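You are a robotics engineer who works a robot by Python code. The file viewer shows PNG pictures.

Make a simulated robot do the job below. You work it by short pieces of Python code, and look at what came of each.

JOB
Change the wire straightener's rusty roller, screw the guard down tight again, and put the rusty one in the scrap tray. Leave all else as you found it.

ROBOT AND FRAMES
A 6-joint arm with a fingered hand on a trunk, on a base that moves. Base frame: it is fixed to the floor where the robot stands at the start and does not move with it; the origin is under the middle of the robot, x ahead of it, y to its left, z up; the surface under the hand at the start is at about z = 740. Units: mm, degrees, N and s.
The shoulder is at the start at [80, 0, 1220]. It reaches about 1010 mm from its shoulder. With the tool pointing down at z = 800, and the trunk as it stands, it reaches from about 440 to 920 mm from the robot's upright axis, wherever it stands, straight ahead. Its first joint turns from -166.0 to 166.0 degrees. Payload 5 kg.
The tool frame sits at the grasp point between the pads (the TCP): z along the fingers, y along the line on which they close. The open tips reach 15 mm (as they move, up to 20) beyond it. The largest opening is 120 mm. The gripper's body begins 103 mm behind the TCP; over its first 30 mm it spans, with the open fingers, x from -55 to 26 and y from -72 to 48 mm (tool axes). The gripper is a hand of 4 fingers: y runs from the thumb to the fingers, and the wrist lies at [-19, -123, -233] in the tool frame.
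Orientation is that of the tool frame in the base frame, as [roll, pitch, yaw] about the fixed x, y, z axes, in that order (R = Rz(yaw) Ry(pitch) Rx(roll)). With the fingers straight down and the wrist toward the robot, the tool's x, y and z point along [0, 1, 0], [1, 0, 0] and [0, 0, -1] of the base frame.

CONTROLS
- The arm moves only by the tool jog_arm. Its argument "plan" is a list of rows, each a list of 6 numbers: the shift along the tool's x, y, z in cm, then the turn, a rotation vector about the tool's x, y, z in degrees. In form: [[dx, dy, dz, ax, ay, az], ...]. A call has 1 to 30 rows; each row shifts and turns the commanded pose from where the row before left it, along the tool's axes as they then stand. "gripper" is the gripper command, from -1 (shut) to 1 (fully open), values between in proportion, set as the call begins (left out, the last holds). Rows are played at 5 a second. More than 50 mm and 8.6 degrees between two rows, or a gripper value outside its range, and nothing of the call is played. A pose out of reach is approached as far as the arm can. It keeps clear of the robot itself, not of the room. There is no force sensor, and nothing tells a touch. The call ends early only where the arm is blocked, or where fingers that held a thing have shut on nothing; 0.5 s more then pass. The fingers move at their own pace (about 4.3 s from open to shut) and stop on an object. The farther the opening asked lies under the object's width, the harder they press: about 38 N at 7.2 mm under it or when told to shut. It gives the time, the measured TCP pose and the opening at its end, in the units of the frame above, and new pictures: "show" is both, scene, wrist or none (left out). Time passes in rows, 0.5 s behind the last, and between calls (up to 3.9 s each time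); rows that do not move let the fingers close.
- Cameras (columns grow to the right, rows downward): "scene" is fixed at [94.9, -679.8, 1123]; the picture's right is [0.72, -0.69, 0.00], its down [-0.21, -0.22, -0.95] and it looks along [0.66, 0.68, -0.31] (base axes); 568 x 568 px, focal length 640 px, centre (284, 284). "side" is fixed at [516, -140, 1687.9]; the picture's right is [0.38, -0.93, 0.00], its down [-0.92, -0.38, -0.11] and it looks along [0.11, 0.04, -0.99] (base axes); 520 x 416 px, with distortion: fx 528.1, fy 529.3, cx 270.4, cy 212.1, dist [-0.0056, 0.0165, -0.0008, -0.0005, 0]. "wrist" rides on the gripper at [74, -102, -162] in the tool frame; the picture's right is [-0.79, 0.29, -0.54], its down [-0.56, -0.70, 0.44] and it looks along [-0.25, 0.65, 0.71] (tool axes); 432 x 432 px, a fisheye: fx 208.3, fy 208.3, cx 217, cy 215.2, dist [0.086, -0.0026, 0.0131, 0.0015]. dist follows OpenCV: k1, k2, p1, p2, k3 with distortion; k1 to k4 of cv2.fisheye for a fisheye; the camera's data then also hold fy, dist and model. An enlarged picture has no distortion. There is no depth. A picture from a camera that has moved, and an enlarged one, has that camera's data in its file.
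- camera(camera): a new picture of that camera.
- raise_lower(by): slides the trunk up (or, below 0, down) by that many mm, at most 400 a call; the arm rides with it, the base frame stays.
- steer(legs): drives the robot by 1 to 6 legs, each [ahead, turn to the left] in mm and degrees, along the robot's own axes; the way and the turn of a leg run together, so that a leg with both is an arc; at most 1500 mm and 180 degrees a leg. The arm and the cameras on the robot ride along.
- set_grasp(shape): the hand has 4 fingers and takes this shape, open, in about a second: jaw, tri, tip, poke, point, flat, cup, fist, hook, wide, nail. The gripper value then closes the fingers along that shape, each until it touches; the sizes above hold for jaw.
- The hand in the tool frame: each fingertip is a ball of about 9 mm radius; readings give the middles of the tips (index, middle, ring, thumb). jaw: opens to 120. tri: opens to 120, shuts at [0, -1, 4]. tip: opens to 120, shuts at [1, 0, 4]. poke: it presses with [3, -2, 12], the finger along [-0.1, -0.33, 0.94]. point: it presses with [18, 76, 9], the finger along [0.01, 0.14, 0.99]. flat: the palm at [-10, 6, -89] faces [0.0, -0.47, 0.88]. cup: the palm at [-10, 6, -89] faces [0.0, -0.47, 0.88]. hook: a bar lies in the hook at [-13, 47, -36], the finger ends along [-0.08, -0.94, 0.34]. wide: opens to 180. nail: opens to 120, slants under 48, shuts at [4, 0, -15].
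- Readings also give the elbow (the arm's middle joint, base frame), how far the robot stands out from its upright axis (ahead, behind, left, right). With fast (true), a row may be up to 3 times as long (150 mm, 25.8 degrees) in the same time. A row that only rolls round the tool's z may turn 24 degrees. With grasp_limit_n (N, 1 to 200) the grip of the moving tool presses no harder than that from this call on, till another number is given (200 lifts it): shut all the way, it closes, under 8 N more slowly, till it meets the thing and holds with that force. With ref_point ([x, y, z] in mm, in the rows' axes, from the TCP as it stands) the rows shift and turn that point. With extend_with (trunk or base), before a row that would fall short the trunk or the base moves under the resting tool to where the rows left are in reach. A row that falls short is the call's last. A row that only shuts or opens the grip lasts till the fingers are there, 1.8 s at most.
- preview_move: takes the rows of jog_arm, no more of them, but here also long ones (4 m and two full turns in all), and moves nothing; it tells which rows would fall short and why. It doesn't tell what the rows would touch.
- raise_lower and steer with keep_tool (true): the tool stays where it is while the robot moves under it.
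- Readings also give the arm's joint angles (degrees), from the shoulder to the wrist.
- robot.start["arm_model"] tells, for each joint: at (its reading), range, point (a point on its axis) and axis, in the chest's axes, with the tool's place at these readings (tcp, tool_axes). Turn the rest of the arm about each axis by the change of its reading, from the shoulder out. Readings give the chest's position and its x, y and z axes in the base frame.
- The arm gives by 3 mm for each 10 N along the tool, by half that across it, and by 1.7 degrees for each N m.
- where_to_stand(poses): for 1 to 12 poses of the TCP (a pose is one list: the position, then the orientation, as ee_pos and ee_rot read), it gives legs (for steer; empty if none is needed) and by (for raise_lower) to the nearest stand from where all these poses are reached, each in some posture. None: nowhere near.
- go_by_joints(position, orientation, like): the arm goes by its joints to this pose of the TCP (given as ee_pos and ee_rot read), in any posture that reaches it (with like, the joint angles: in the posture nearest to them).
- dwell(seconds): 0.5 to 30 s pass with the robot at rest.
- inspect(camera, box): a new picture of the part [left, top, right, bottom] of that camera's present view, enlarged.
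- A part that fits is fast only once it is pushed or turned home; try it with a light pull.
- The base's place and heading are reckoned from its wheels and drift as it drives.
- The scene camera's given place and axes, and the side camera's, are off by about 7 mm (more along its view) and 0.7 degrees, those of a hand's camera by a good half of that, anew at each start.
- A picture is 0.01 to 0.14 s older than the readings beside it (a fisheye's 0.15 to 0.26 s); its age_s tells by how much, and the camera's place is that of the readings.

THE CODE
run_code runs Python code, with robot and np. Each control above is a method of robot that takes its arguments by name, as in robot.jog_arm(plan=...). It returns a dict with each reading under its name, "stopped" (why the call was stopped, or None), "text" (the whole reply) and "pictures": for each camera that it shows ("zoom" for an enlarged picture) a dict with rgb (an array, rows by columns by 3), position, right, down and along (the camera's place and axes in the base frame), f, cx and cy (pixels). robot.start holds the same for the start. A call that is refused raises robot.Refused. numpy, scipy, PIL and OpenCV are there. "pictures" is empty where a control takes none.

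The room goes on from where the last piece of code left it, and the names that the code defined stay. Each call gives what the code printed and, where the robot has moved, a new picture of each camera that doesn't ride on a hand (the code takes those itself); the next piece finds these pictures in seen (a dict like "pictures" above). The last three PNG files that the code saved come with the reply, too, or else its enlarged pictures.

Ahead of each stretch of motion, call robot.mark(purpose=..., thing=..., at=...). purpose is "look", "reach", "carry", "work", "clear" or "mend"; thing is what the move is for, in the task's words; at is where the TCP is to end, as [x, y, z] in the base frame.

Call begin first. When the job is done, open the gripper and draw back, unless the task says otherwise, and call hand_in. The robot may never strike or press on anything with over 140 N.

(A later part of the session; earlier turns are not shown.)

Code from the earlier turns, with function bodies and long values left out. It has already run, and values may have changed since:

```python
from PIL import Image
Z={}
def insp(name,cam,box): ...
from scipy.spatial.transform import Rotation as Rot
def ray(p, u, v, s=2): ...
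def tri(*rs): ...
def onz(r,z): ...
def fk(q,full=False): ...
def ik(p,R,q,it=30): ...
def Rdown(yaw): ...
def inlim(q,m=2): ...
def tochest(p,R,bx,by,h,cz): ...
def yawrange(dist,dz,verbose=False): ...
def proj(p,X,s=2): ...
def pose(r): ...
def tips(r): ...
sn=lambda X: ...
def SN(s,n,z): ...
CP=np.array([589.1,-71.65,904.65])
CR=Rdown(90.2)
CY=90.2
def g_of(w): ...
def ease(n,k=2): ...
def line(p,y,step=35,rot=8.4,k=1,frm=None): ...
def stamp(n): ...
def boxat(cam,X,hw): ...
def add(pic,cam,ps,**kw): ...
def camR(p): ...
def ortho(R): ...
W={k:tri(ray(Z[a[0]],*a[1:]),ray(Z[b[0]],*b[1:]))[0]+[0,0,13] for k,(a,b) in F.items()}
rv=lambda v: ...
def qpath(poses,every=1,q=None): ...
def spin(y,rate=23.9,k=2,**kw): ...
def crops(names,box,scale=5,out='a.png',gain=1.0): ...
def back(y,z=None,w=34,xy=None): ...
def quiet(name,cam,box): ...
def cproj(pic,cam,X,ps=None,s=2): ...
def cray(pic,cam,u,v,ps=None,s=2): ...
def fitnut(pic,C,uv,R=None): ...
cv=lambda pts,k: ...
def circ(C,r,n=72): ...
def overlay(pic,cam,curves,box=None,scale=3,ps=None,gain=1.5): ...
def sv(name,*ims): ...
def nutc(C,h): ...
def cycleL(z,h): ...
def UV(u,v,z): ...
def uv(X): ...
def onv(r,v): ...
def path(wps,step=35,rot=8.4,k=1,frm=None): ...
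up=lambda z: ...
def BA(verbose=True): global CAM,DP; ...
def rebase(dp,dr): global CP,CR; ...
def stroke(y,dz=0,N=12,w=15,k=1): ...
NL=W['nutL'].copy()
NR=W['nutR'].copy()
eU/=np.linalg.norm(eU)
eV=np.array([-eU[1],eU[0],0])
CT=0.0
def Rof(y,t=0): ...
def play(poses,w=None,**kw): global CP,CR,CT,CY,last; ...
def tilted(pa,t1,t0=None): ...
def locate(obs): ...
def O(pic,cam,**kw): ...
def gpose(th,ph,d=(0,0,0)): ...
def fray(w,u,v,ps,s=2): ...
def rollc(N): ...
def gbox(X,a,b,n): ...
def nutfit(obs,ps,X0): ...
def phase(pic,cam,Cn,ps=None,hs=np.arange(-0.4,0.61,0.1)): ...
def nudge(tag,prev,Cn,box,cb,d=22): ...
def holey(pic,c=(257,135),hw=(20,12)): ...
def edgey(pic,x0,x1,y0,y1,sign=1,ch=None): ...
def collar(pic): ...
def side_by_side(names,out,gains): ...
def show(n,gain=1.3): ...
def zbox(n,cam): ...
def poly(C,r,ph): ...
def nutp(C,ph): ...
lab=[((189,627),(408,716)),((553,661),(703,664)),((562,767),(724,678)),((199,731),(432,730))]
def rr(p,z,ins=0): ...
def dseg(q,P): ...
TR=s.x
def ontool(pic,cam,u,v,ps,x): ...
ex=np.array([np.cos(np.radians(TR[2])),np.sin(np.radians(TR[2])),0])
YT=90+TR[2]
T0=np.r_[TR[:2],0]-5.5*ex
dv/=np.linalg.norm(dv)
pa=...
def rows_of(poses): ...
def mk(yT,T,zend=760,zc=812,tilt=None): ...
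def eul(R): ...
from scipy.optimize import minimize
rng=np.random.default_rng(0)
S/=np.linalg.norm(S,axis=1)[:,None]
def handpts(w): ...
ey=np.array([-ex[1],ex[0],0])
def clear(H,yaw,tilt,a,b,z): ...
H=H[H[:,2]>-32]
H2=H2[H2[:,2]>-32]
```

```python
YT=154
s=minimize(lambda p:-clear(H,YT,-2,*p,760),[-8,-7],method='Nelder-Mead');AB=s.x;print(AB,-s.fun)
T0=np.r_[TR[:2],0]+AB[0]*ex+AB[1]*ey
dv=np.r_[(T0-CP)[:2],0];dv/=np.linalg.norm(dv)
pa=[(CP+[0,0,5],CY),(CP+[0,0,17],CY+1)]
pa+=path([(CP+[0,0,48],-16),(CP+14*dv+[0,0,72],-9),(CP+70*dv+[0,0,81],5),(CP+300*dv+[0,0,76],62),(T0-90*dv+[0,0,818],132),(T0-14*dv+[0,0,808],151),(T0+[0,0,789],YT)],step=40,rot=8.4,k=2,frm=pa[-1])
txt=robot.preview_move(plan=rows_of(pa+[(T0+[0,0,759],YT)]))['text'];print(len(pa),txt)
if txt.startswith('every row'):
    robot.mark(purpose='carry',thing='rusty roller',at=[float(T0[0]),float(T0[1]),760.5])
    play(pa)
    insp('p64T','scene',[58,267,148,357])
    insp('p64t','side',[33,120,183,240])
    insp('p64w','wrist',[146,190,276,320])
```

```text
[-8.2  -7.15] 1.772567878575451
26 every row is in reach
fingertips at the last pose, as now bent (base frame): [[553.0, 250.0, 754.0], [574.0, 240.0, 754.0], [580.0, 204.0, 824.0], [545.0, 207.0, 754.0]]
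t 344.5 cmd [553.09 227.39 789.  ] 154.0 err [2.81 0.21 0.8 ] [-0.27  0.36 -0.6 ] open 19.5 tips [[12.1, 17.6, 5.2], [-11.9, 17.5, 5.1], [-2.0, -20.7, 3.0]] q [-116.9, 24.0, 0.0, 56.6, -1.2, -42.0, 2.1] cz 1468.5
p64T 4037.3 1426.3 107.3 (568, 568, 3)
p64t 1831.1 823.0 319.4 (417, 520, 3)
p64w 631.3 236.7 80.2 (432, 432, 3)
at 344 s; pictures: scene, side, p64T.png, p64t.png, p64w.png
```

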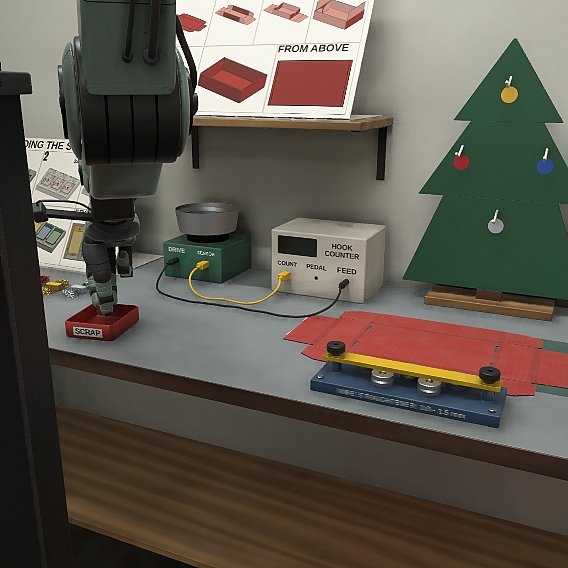

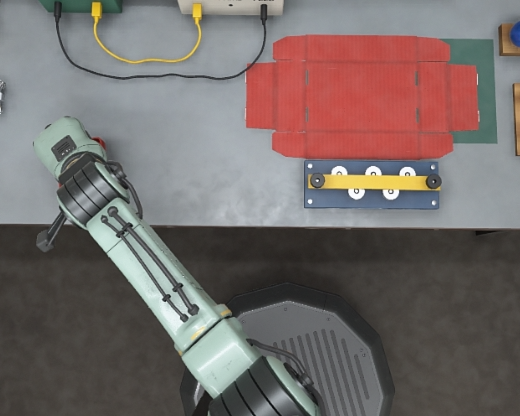

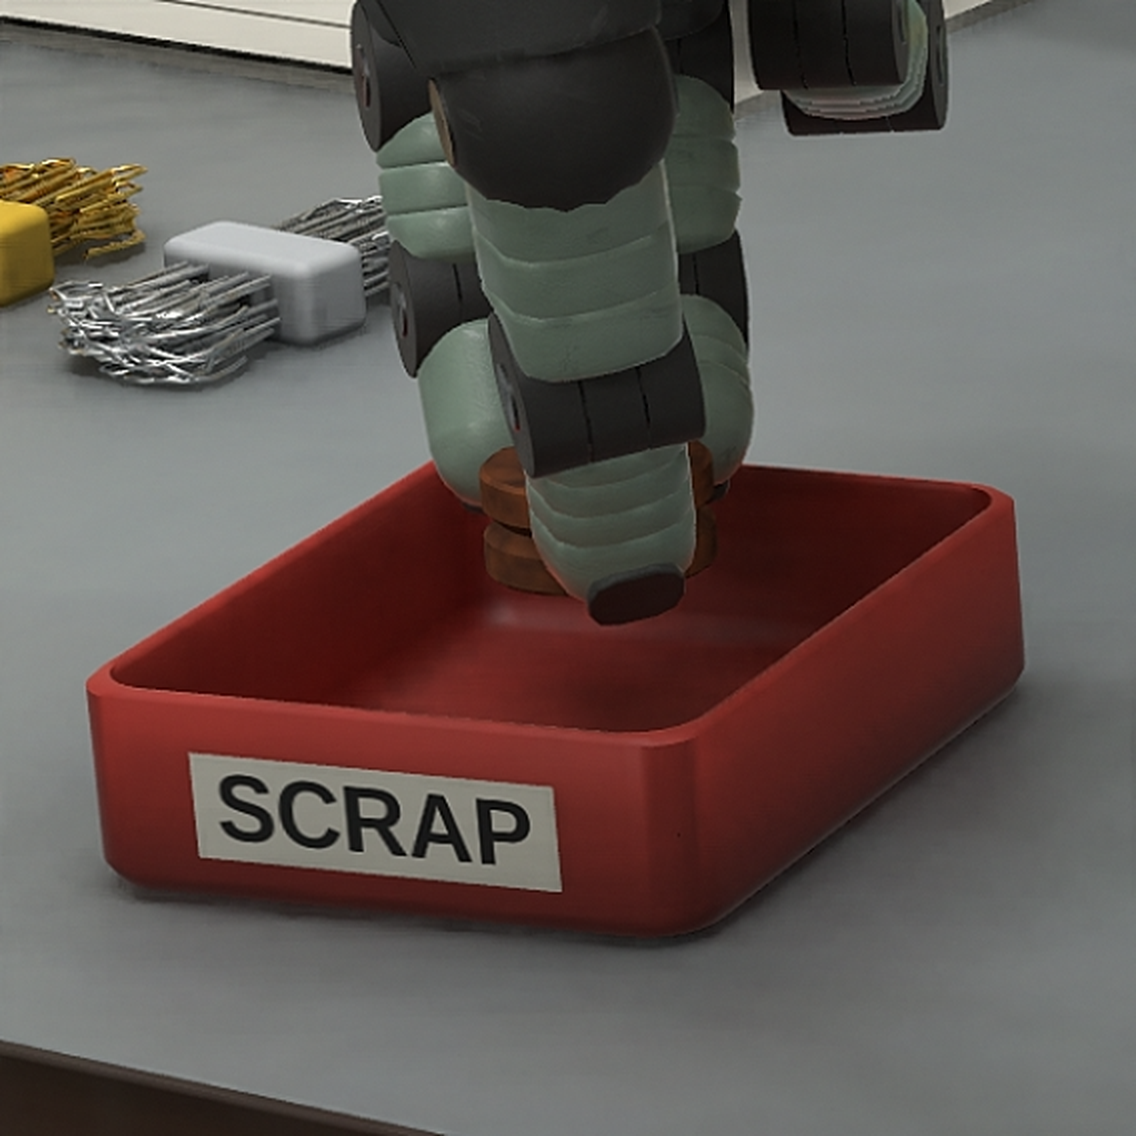

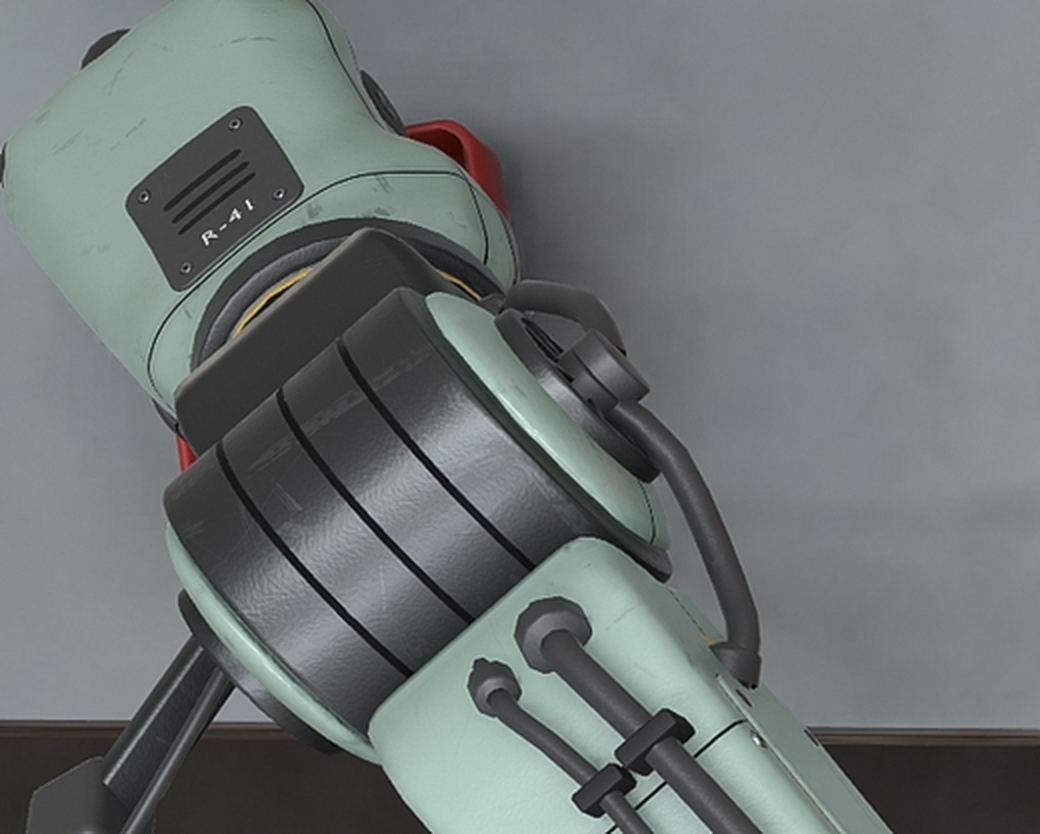

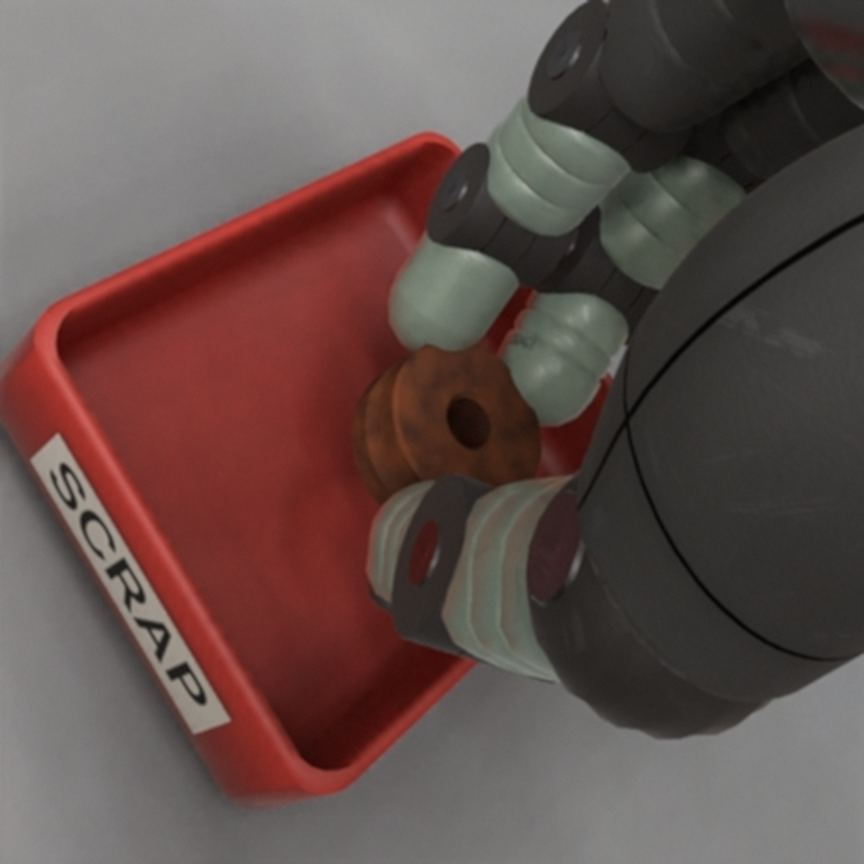

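```python
for i,(a,b) in enumerate(lab): W['l%d'%i]=tri(cray('p60T','scene',*a),cray('p60t','side',*b))[0]
ow=O('p64w','wrist',l0=(58,433),l1=(230,720),l2=(195,735),l3=(30,460));oh=O('p64t','side',HA=(144,196),HB=(235,124),HC=(185,268),HD=(280,194))
for o in (ow,oh,ow+oh):
    x,ps=locate(o);d=ps[0]-np.r_[TR[:2],0];print(d@ex,d@ey,d[2],AB)
X,e=tri(cray('p64w','wrist',470,421,ps),cray('p64T','scene',596,466));print(X,e,X-ps[0])
rc=[circ(X,15),circ(X-[0,0,14],15)]
Image.fromarray(overlay('p64w','wrist',[rr(TR,TR[5]),rr(TR,TR[5],3),rr(TR,743,3)]+rc,scale=2,gain=1.3,ps=ps)).save('o1.png')
Image.fromarray(overlay('p64T','scene',rc,(180,150,420,350),scale=4,gain=1.6)).save('o2.png')
```

```text
l0 0.42   l1 0.44   l2 0.54   l3 0.42
offset [ 4.45  1.48  1.67 -0.12  0.39 -0.71] reading [ 2.81  0.21  0.8  -0.27  0.36 -0.6 ]
-3.672271012332342 -8.394663548958642 790.671131889712 [-8.2  -7.15]
   HA 0.19   HB 0.03   HC 0.24   HD 0.11
offset [ 3.66  0.46  0.92 -0.28  0.39 -0.58] reading [ 2.81  0.21  0.8  -0.27  0.36 -0.6 ]
-4.899772378429709 -8.803176674315694 789.9204295628257 [-8.2  -7.15]
   l0 0.46   l1 0.4   l2 0.49   l3 0.44   HA 0.3   HB 0.18   HC 0.21   HD 0.06
offset [ 4.32  1.23  1.79  0.11  0.18 -0.8 ] reading [ 2.81  0.21  0.8  -0.27  0.36 -0.6 ]
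-3.923181242654539 -8.527866339060305 790.7854691902688 [-8.2  -7.15]
[558.03 229.91 785.71] [np.float64(0.9218608573495074), np.float64(0.921860857349641)] [ 0.62  1.29 -5.08]
at 344 s; pictures: o1.png, o2.png
```

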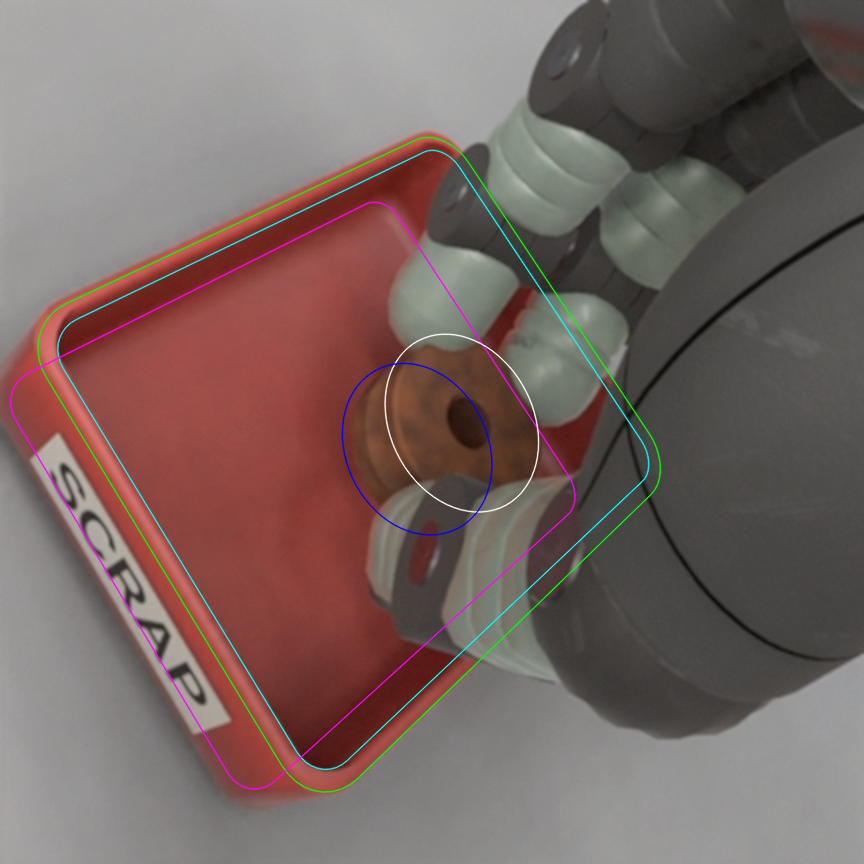

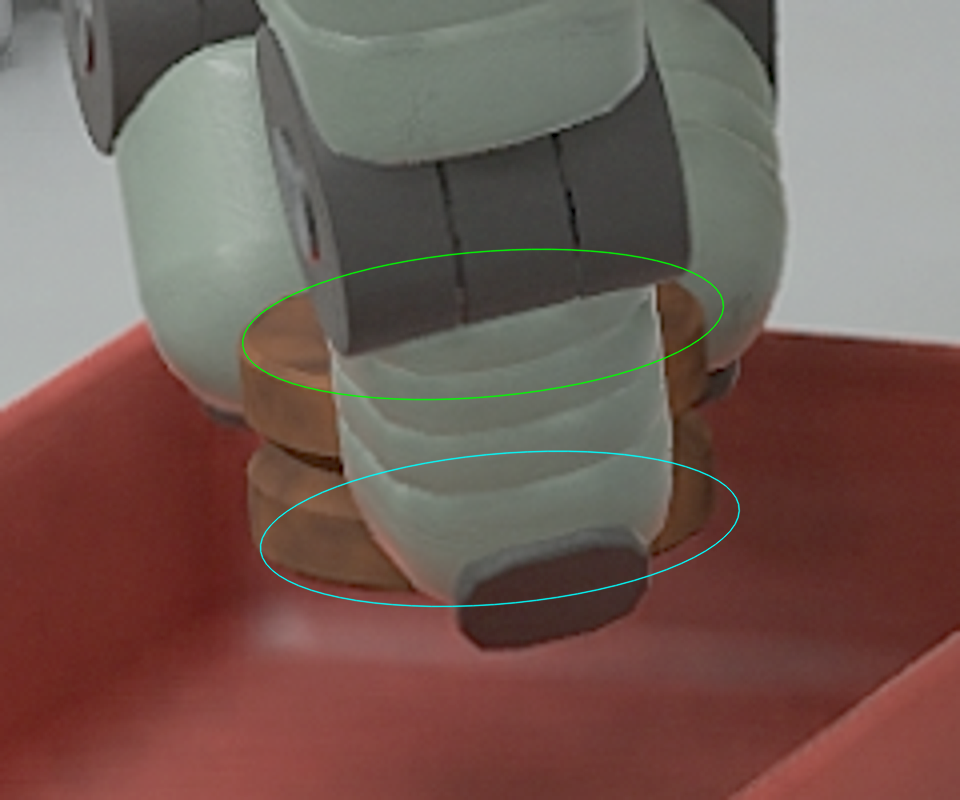

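```python
P0=CP.copy();dxy=-3.3*ex+1.0*ey
play([(P0+0.6*dxy+[0,0,-3],CY),(P0+dxy+[0,0,-9],CY),(P0+dxy+[0,0,-16.5],CY),(P0+dxy+[0,0,-23],CY),(P0+dxy+[0,0,-27.3],CY),(P0+dxy+[0,0,-29.5],CY)])
insp('p65T','scene',[58,277,148,367])
insp('p65t','side',[33,120,133,200])
insp('p65w','wrist',[136,175,286,325])
```

```text
t 346.1 cmd [549.79 226.39 759.5 ] 154.0 err [ 2.11 -1.09  1.2 ] [-0.09  0.04 -0.7 ] open 19.8 tips [[12.1, 17.6, 5.2], [-11.5, 17.6, 4.2], [-1.2, -20.8, 3.5]] q [-117.3, 25.4, 0.0, 49.0, -2.0, -35.6, 3.0] cz 1468.5
p65T 4037.3 1426.3 44.2 (568, 568, 3)
p65t 2745.1 1233.8 478.3 (417, 520, 3)
p65w 538.3 234.4 111.3 (432, 432, 3)
at 346 s; pictures: scene, side, p65T.png, p65t.png, p65w.png
```

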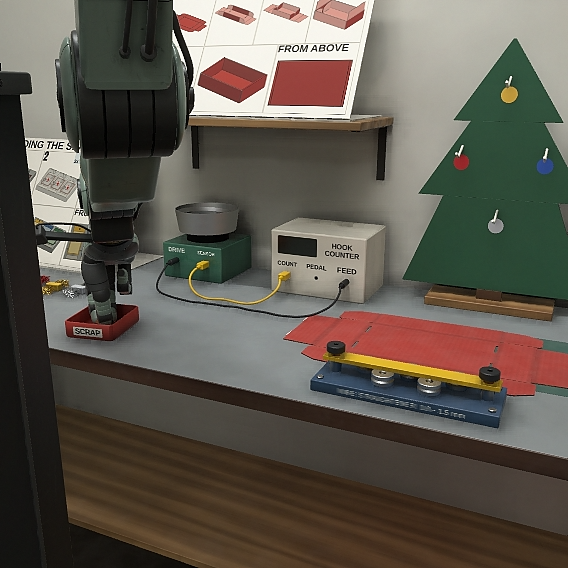

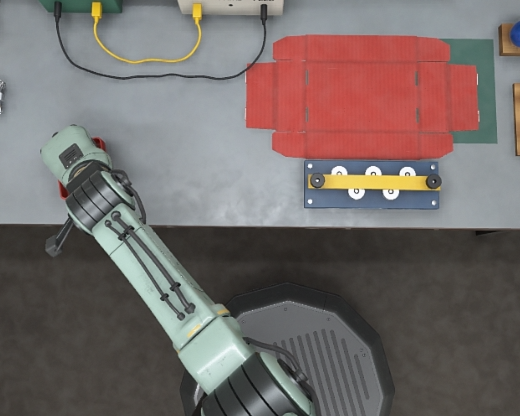

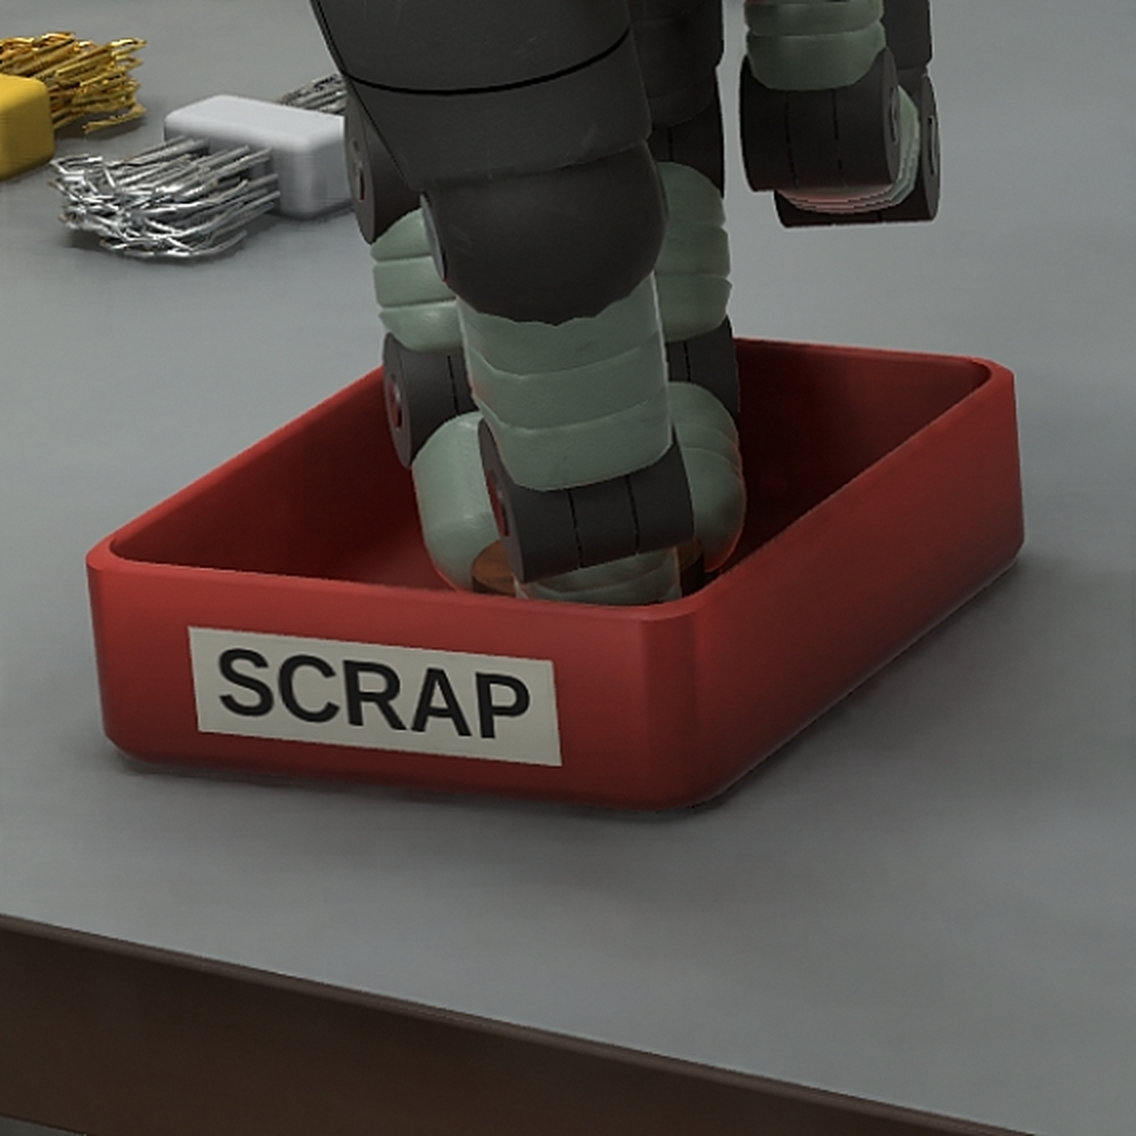

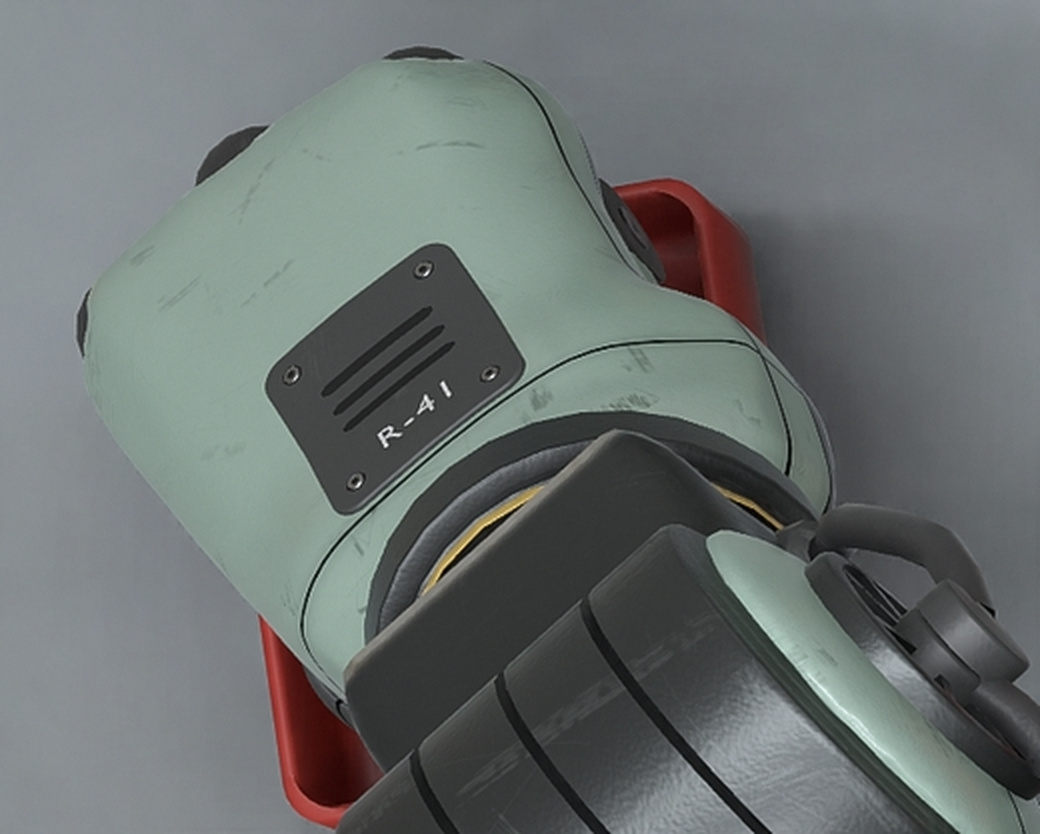

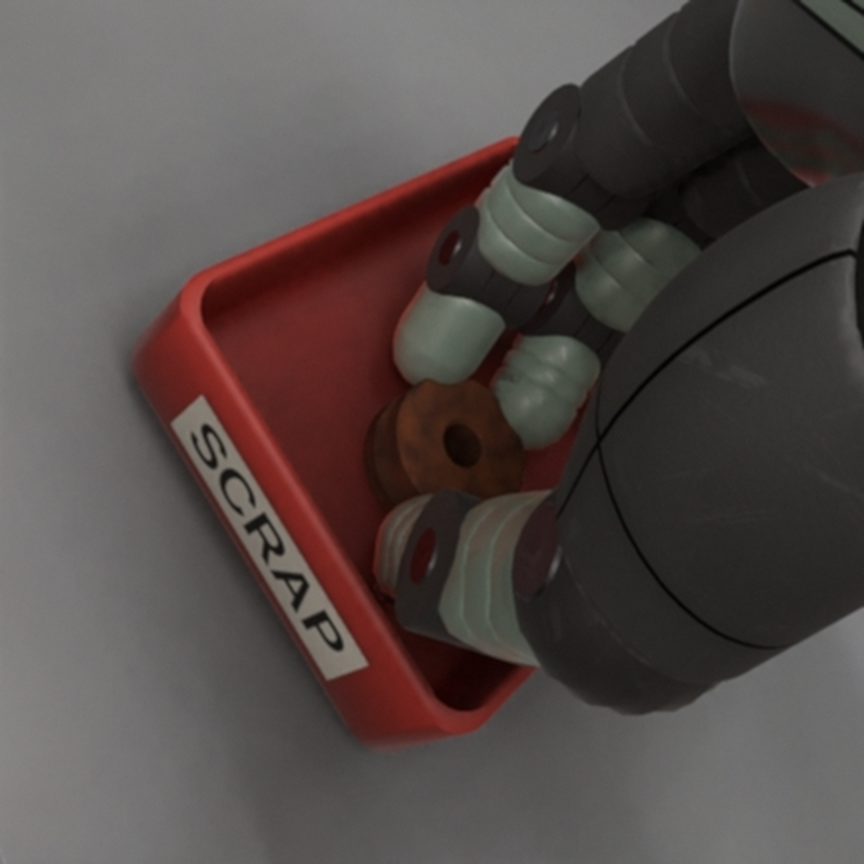

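```python
ow=O('p65w','wrist',l0=(203,395),l1=(368,665),l2=(327,680),l3=(171,423));oh=O('p65t','side',HA=(292,374),HB=(423,269),HC=(355,482),HD=(490,373))
x,ps=locate(ow+oh);d=ps[0]-np.r_[TR[:2],0];print(d@ex,d@ey,d[2],AB,clear(H,153.3,-2,d@ex,d@ey,d[2]))
P0=CP.copy()
out1=[(P0+[0,0,z],CY) for z in (4,13,26,40)]
PE=P0+110*eU-25*eV+[0,0,125]
out2=path([(P0+14*eU+[0,0,80],CY),(PE,CY)],step=30,k=2,frm=out1[-1])
print(PE,len(out2),robot.preview_move(plan=rows_of(out1+out2))['text'])
```

```text
l0 0.21   l1 0.11   l2 0.36   l3 0.31   HA 0.29   HB 0.05   HC 0.14   HD 0.05
offset [ 3.17  1.43  1.43  0.3   0.08 -0.81] reading [ 2.11 -1.09  1.2  -0.09  0.04 -0.7 ]
-8.066044189078708 -6.726414122165469 760.9320698253938 [-8.2  -7.15] 1.5719944579576577
[568.36 115.12 884.5 ] 8 every row is in reach
fingertips at the last pose, as now bent (base frame): [[567.0, 136.0, 880.0], [588.0, 127.0, 881.0], [597.0, 94.0, 961.0], [562.0, 96.0, 880.0]]
at 346 s; pictures: scene, side
```

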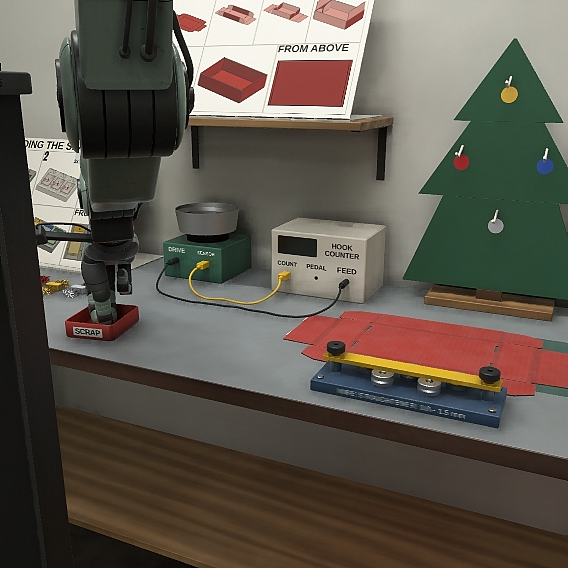

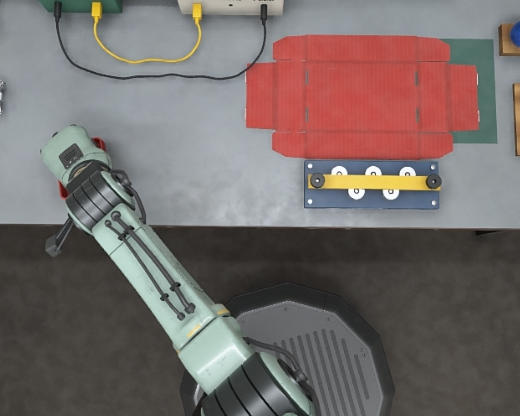

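```python
robot.mark(purpose='clear',thing='rusty roller',at=[float(v) for v in PE])
r=play([(P0,CY)],w=29.5)
if r['opening']>26:
    play(out1)
insp('p66T','scene',[58,267,148,357])
insp('p66w','wrist',[136,185,286,335])
```

```text
t 347.5 cmd [549.79 226.39 759.5 ] 154.0 err [ 2.21 -0.79  0.8 ] [-0.18  0.09 -0.7 ] open 31.8 tips [[11.5, 23.1, 4.7], [-10.9, 23.0, 5.0], [-1.0, -26.2, 2.9]] q [-117.3, 25.5, 0.0, 48.8, -2.0, -35.5, 3.0] cz 1468.5
t 348.7 cmd [549.79 226.39 799.5 ] 154.0 err [ 2.01  0.51 -1.3 ] [-0.09  0.04 -0.7 ] open 28.3 tips [[11.3, 23.8, 4.7], [-10.9, 23.0, 5.0], [-0.6, -24.7, 4.0]] q [-117.3, 22.9, 0.0, 59.8, -1.7, -43.9, 2.6] cz 1468.5
p66T 4037.3 1426.3 107.3 (568, 568, 3)
p66w 530.4 234.3 82.6 (432, 432, 3)
at 349 s; pictures: scene, side, p66T.png, p66w.png
```

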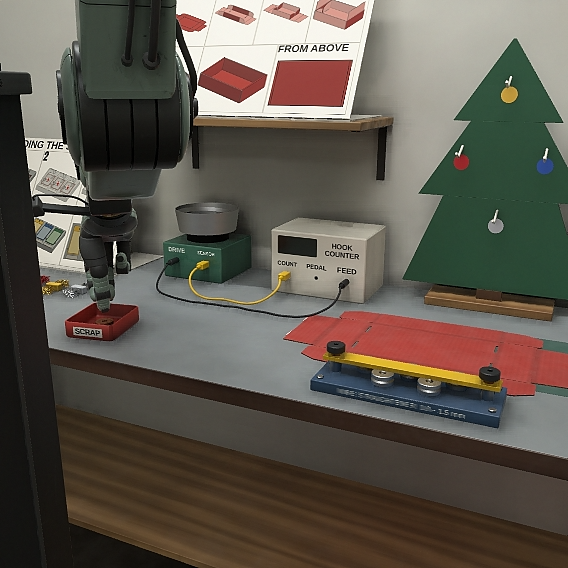

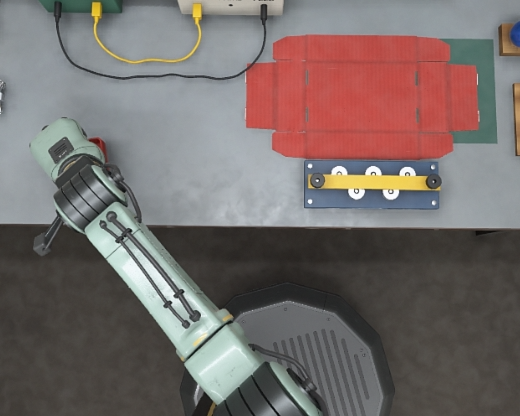

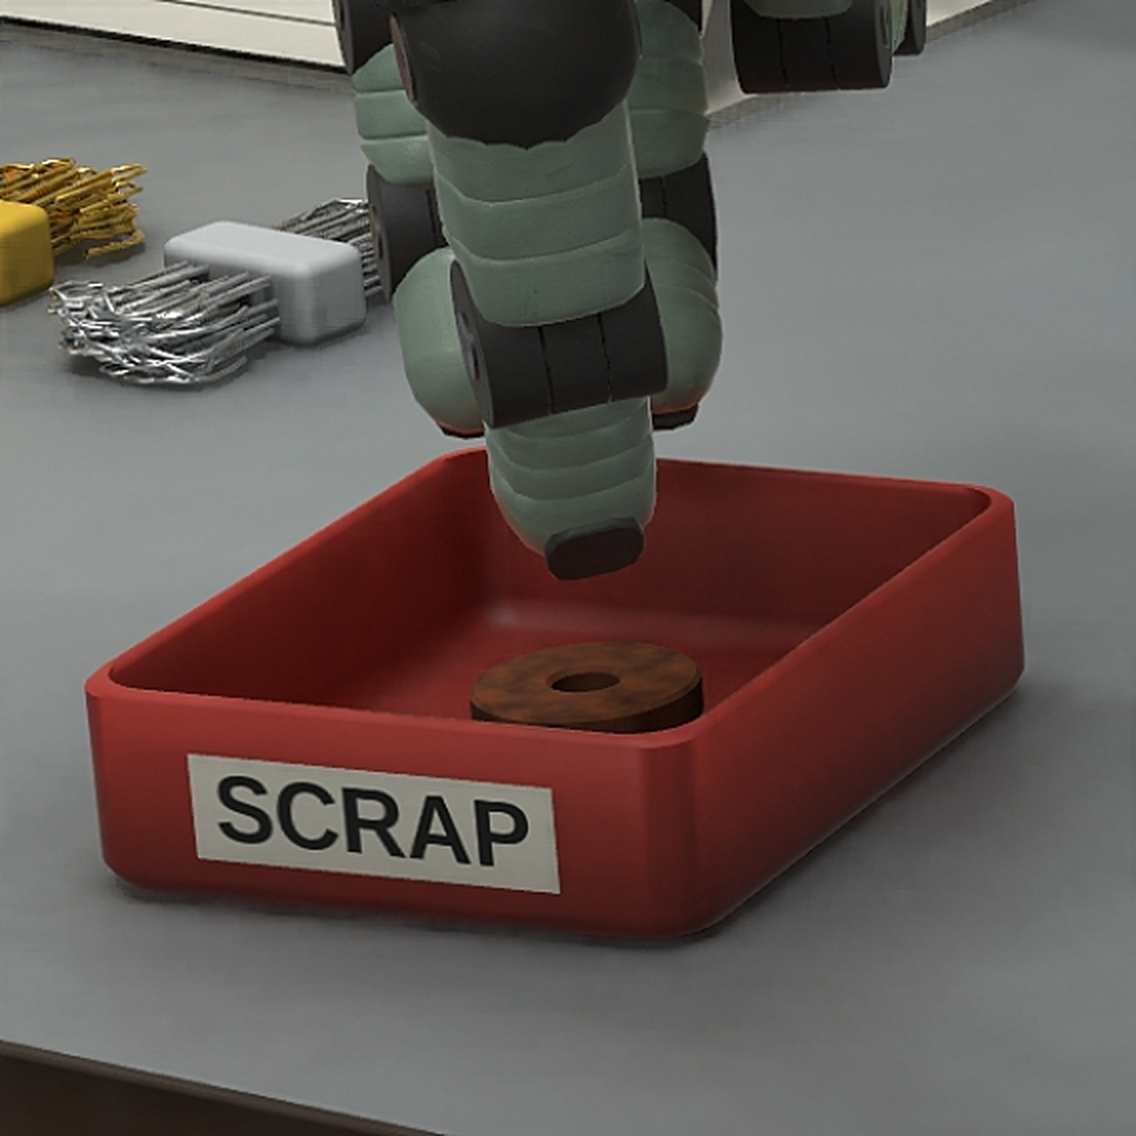

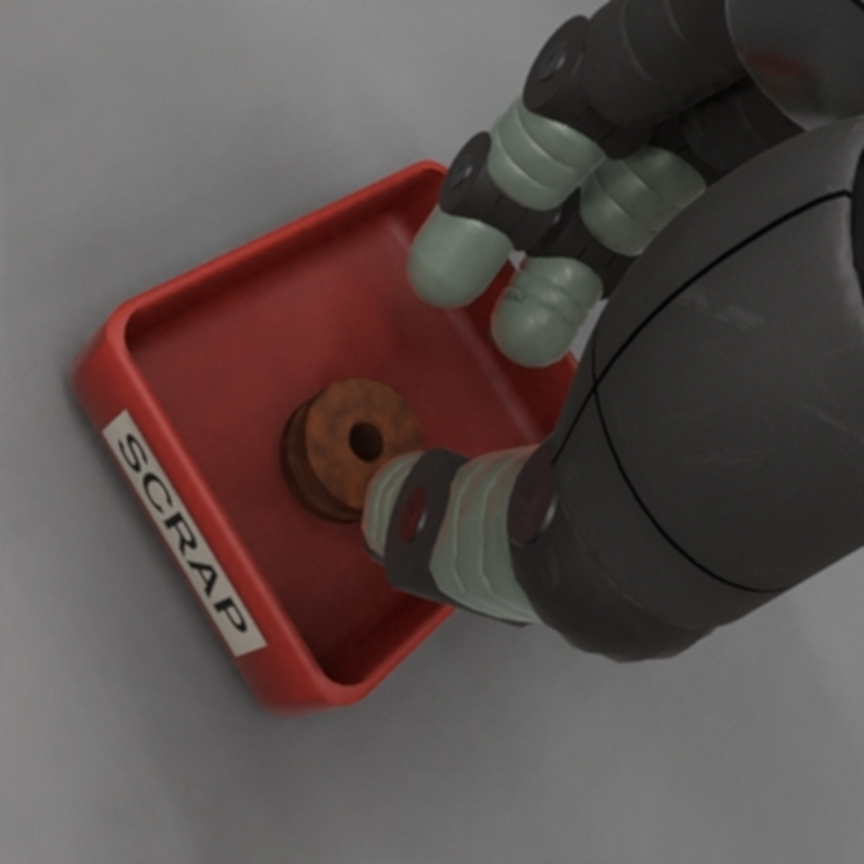

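```python
play(out2,gripper=1.0)
quiet('eL','scene',[300,325,380,405]);quiet('eR','scene',[450,350,530,430])
hs=np.arange(-0.6,0.21,0.05)
print('L now',phase('eL','scene',NL,hs=hs),'orig',phase('scL','scene',NL,hs=hs));print('R now',phase('eR','scene',NR,hs=hs),'orig',phase('scR','scene',NR,hs=hs))
p=Z['scM'];k=p['f']/640;bx=[284-p['cx']/k,284-p['cy']/k];bx=[int(round(v)) for v in bx+[bx[0]+568/k,bx[1]+568/k]];quiet('eM','scene',bx)
Image.fromarray(np.vstack([np.hstack([Z[n]['rgb'] for n in ns]) for ns in (('scL','scM','scR'),('eL','eM','eR'))])).save('a.png')
insp('eO','side',[292,124,452,252])
r=robot.camera(camera='scene');r2=robot.camera(camera='side')
a=np.hstack([robot.start['pictures']['scene']['rgb'],r['pictures']['scene']['rgb']])
im=Image.new('RGB',(1136,984));im.paste(Image.fromarray(a),(0,0))
if 'side' in robot.start['pictures']: im.paste(Image.fromarray(robot.start['pictures']['side']['rgb']),(0,568))
im.paste(Image.fromarray(r2['pictures']['side']['rgb']),(568,568));im.save('b.png')
```

```text
t 350.8 cmd [568.36 115.12 884.5 ] 154.0 err [ 3.64  1.08 -0.8 ] [-0.09  0.04 -0.7 ] open 114.1 tips [[11.2, 66.9, 5.0], [-10.9, 68.6, 5.2], [-0.2, -68.9, 1.9]] q [-108.8, 8.6, 0.0, 94.7, 4.7, -64.6, -7.2] cz 1468.5
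L now phase 17 h -0.25 dx -0.2 orig phase 22 h -0.20 dx -0.2
R now phase 11 h -0.25 dx 0.2 orig phase 22 h -0.20 dx 0.0
eO 1713.5 -70.2 286.5 (417, 520, 3)
at 355 s; pictures: scene, side, a.png, eO.png, b.png
```

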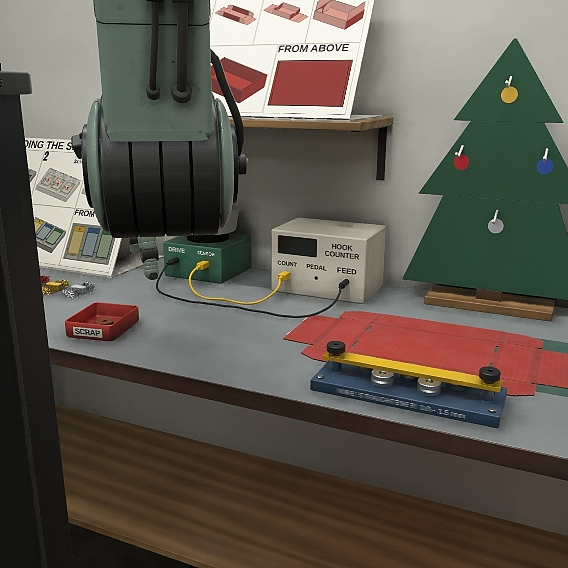

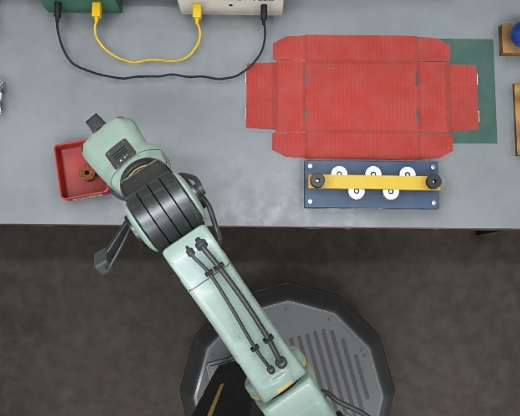

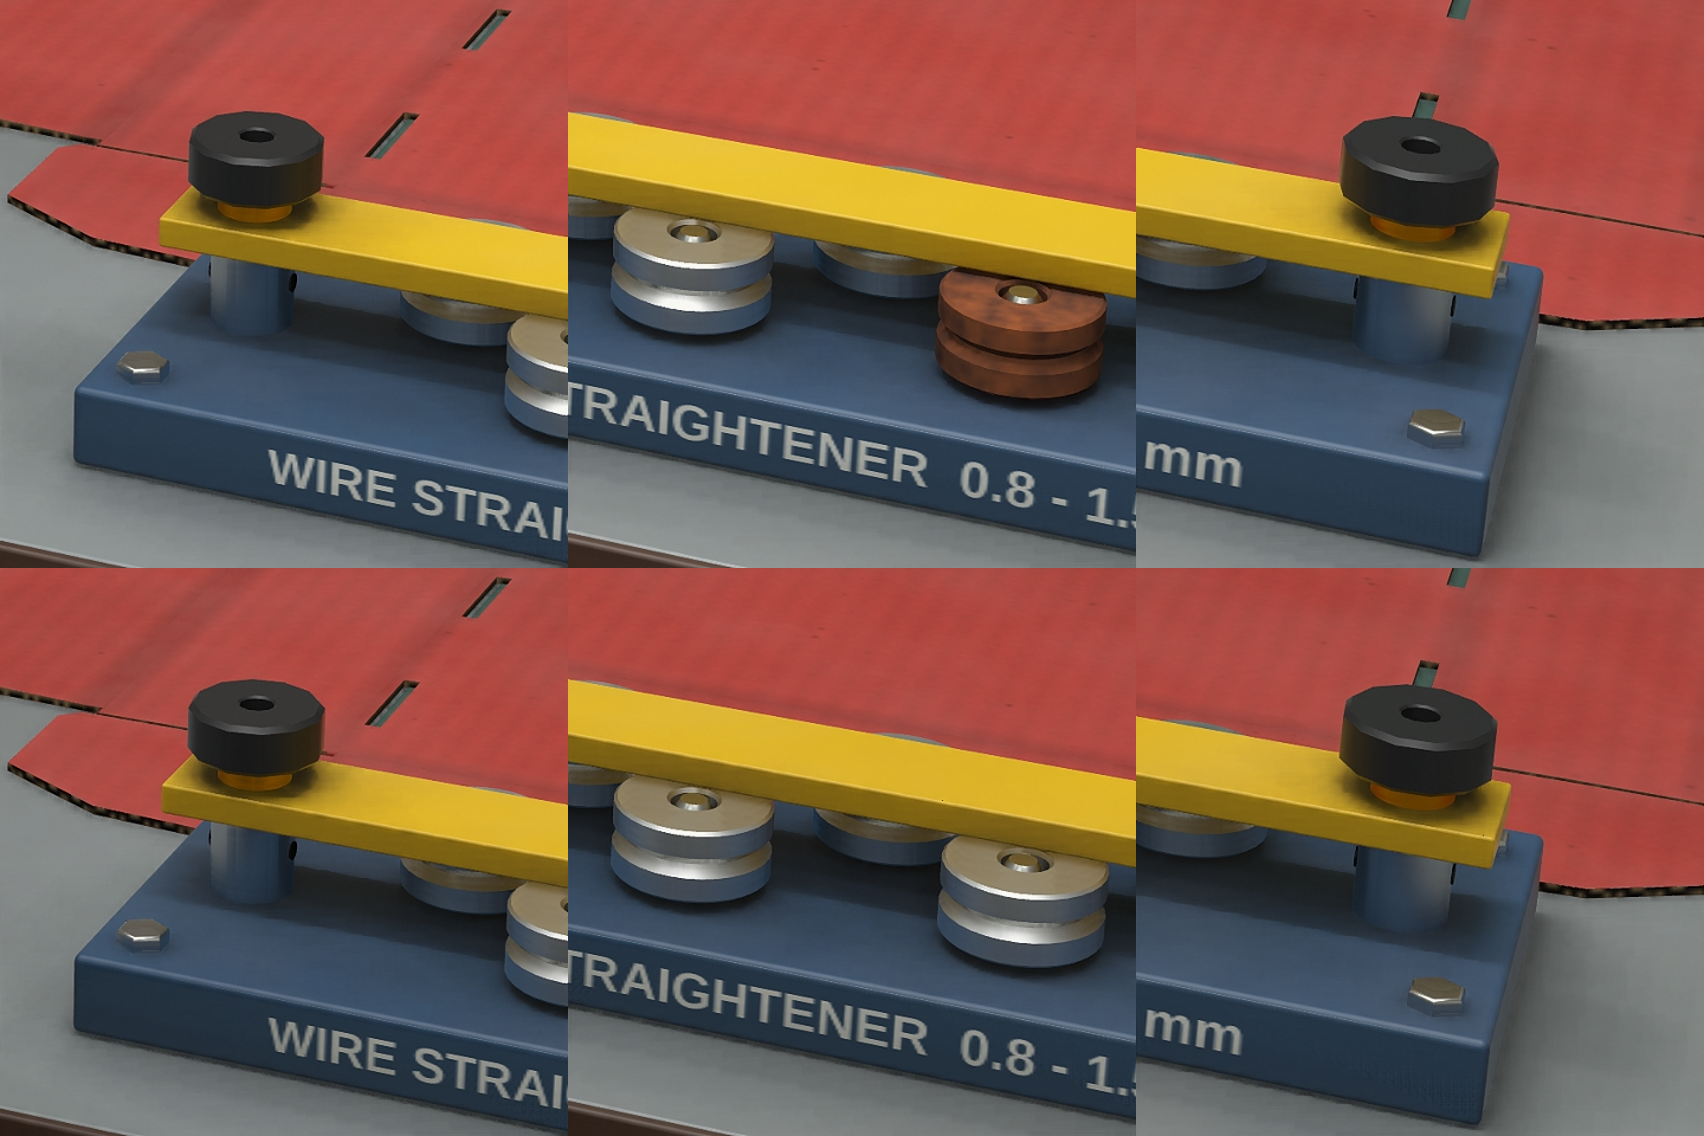

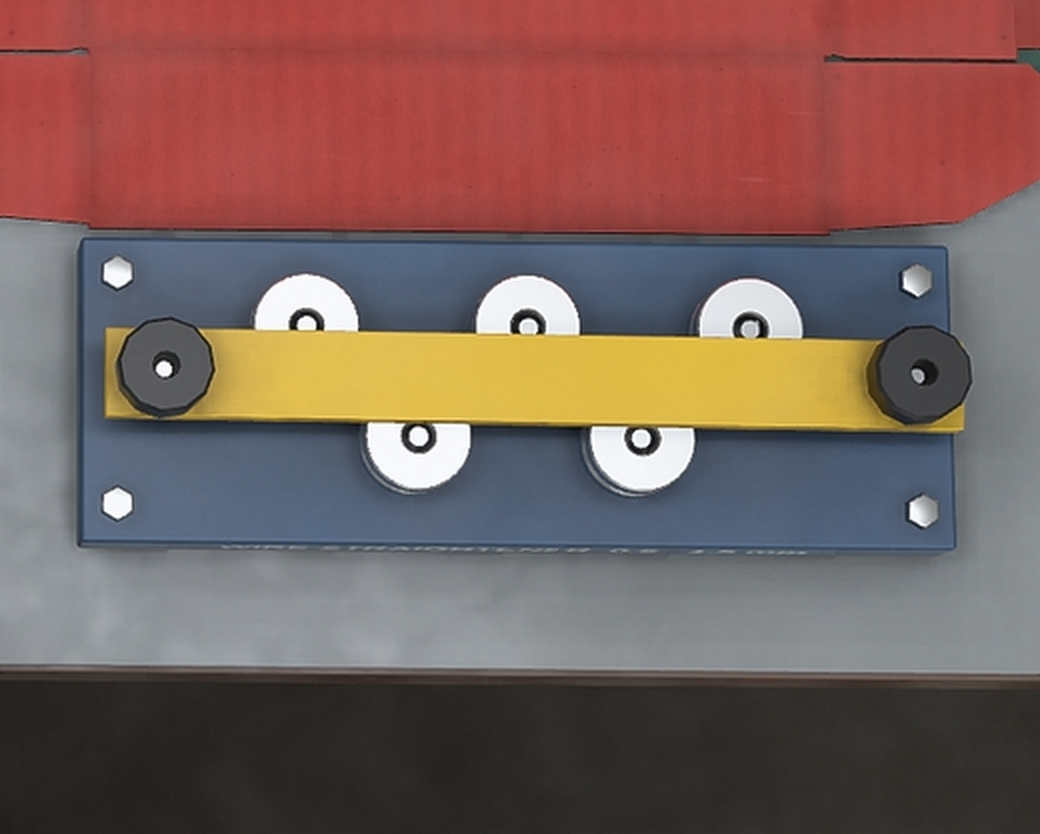

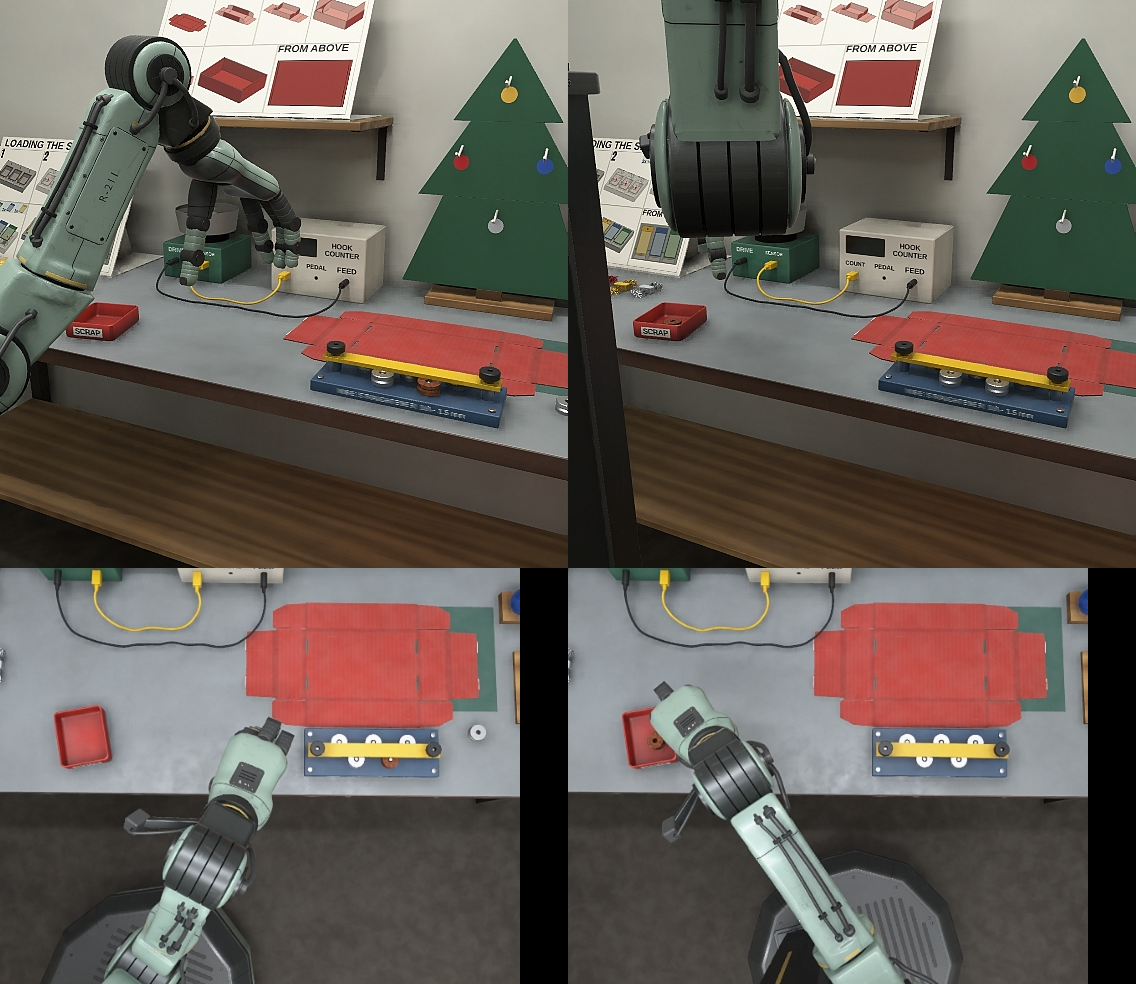

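Request:
hand_in()

```text
Handed in.
```

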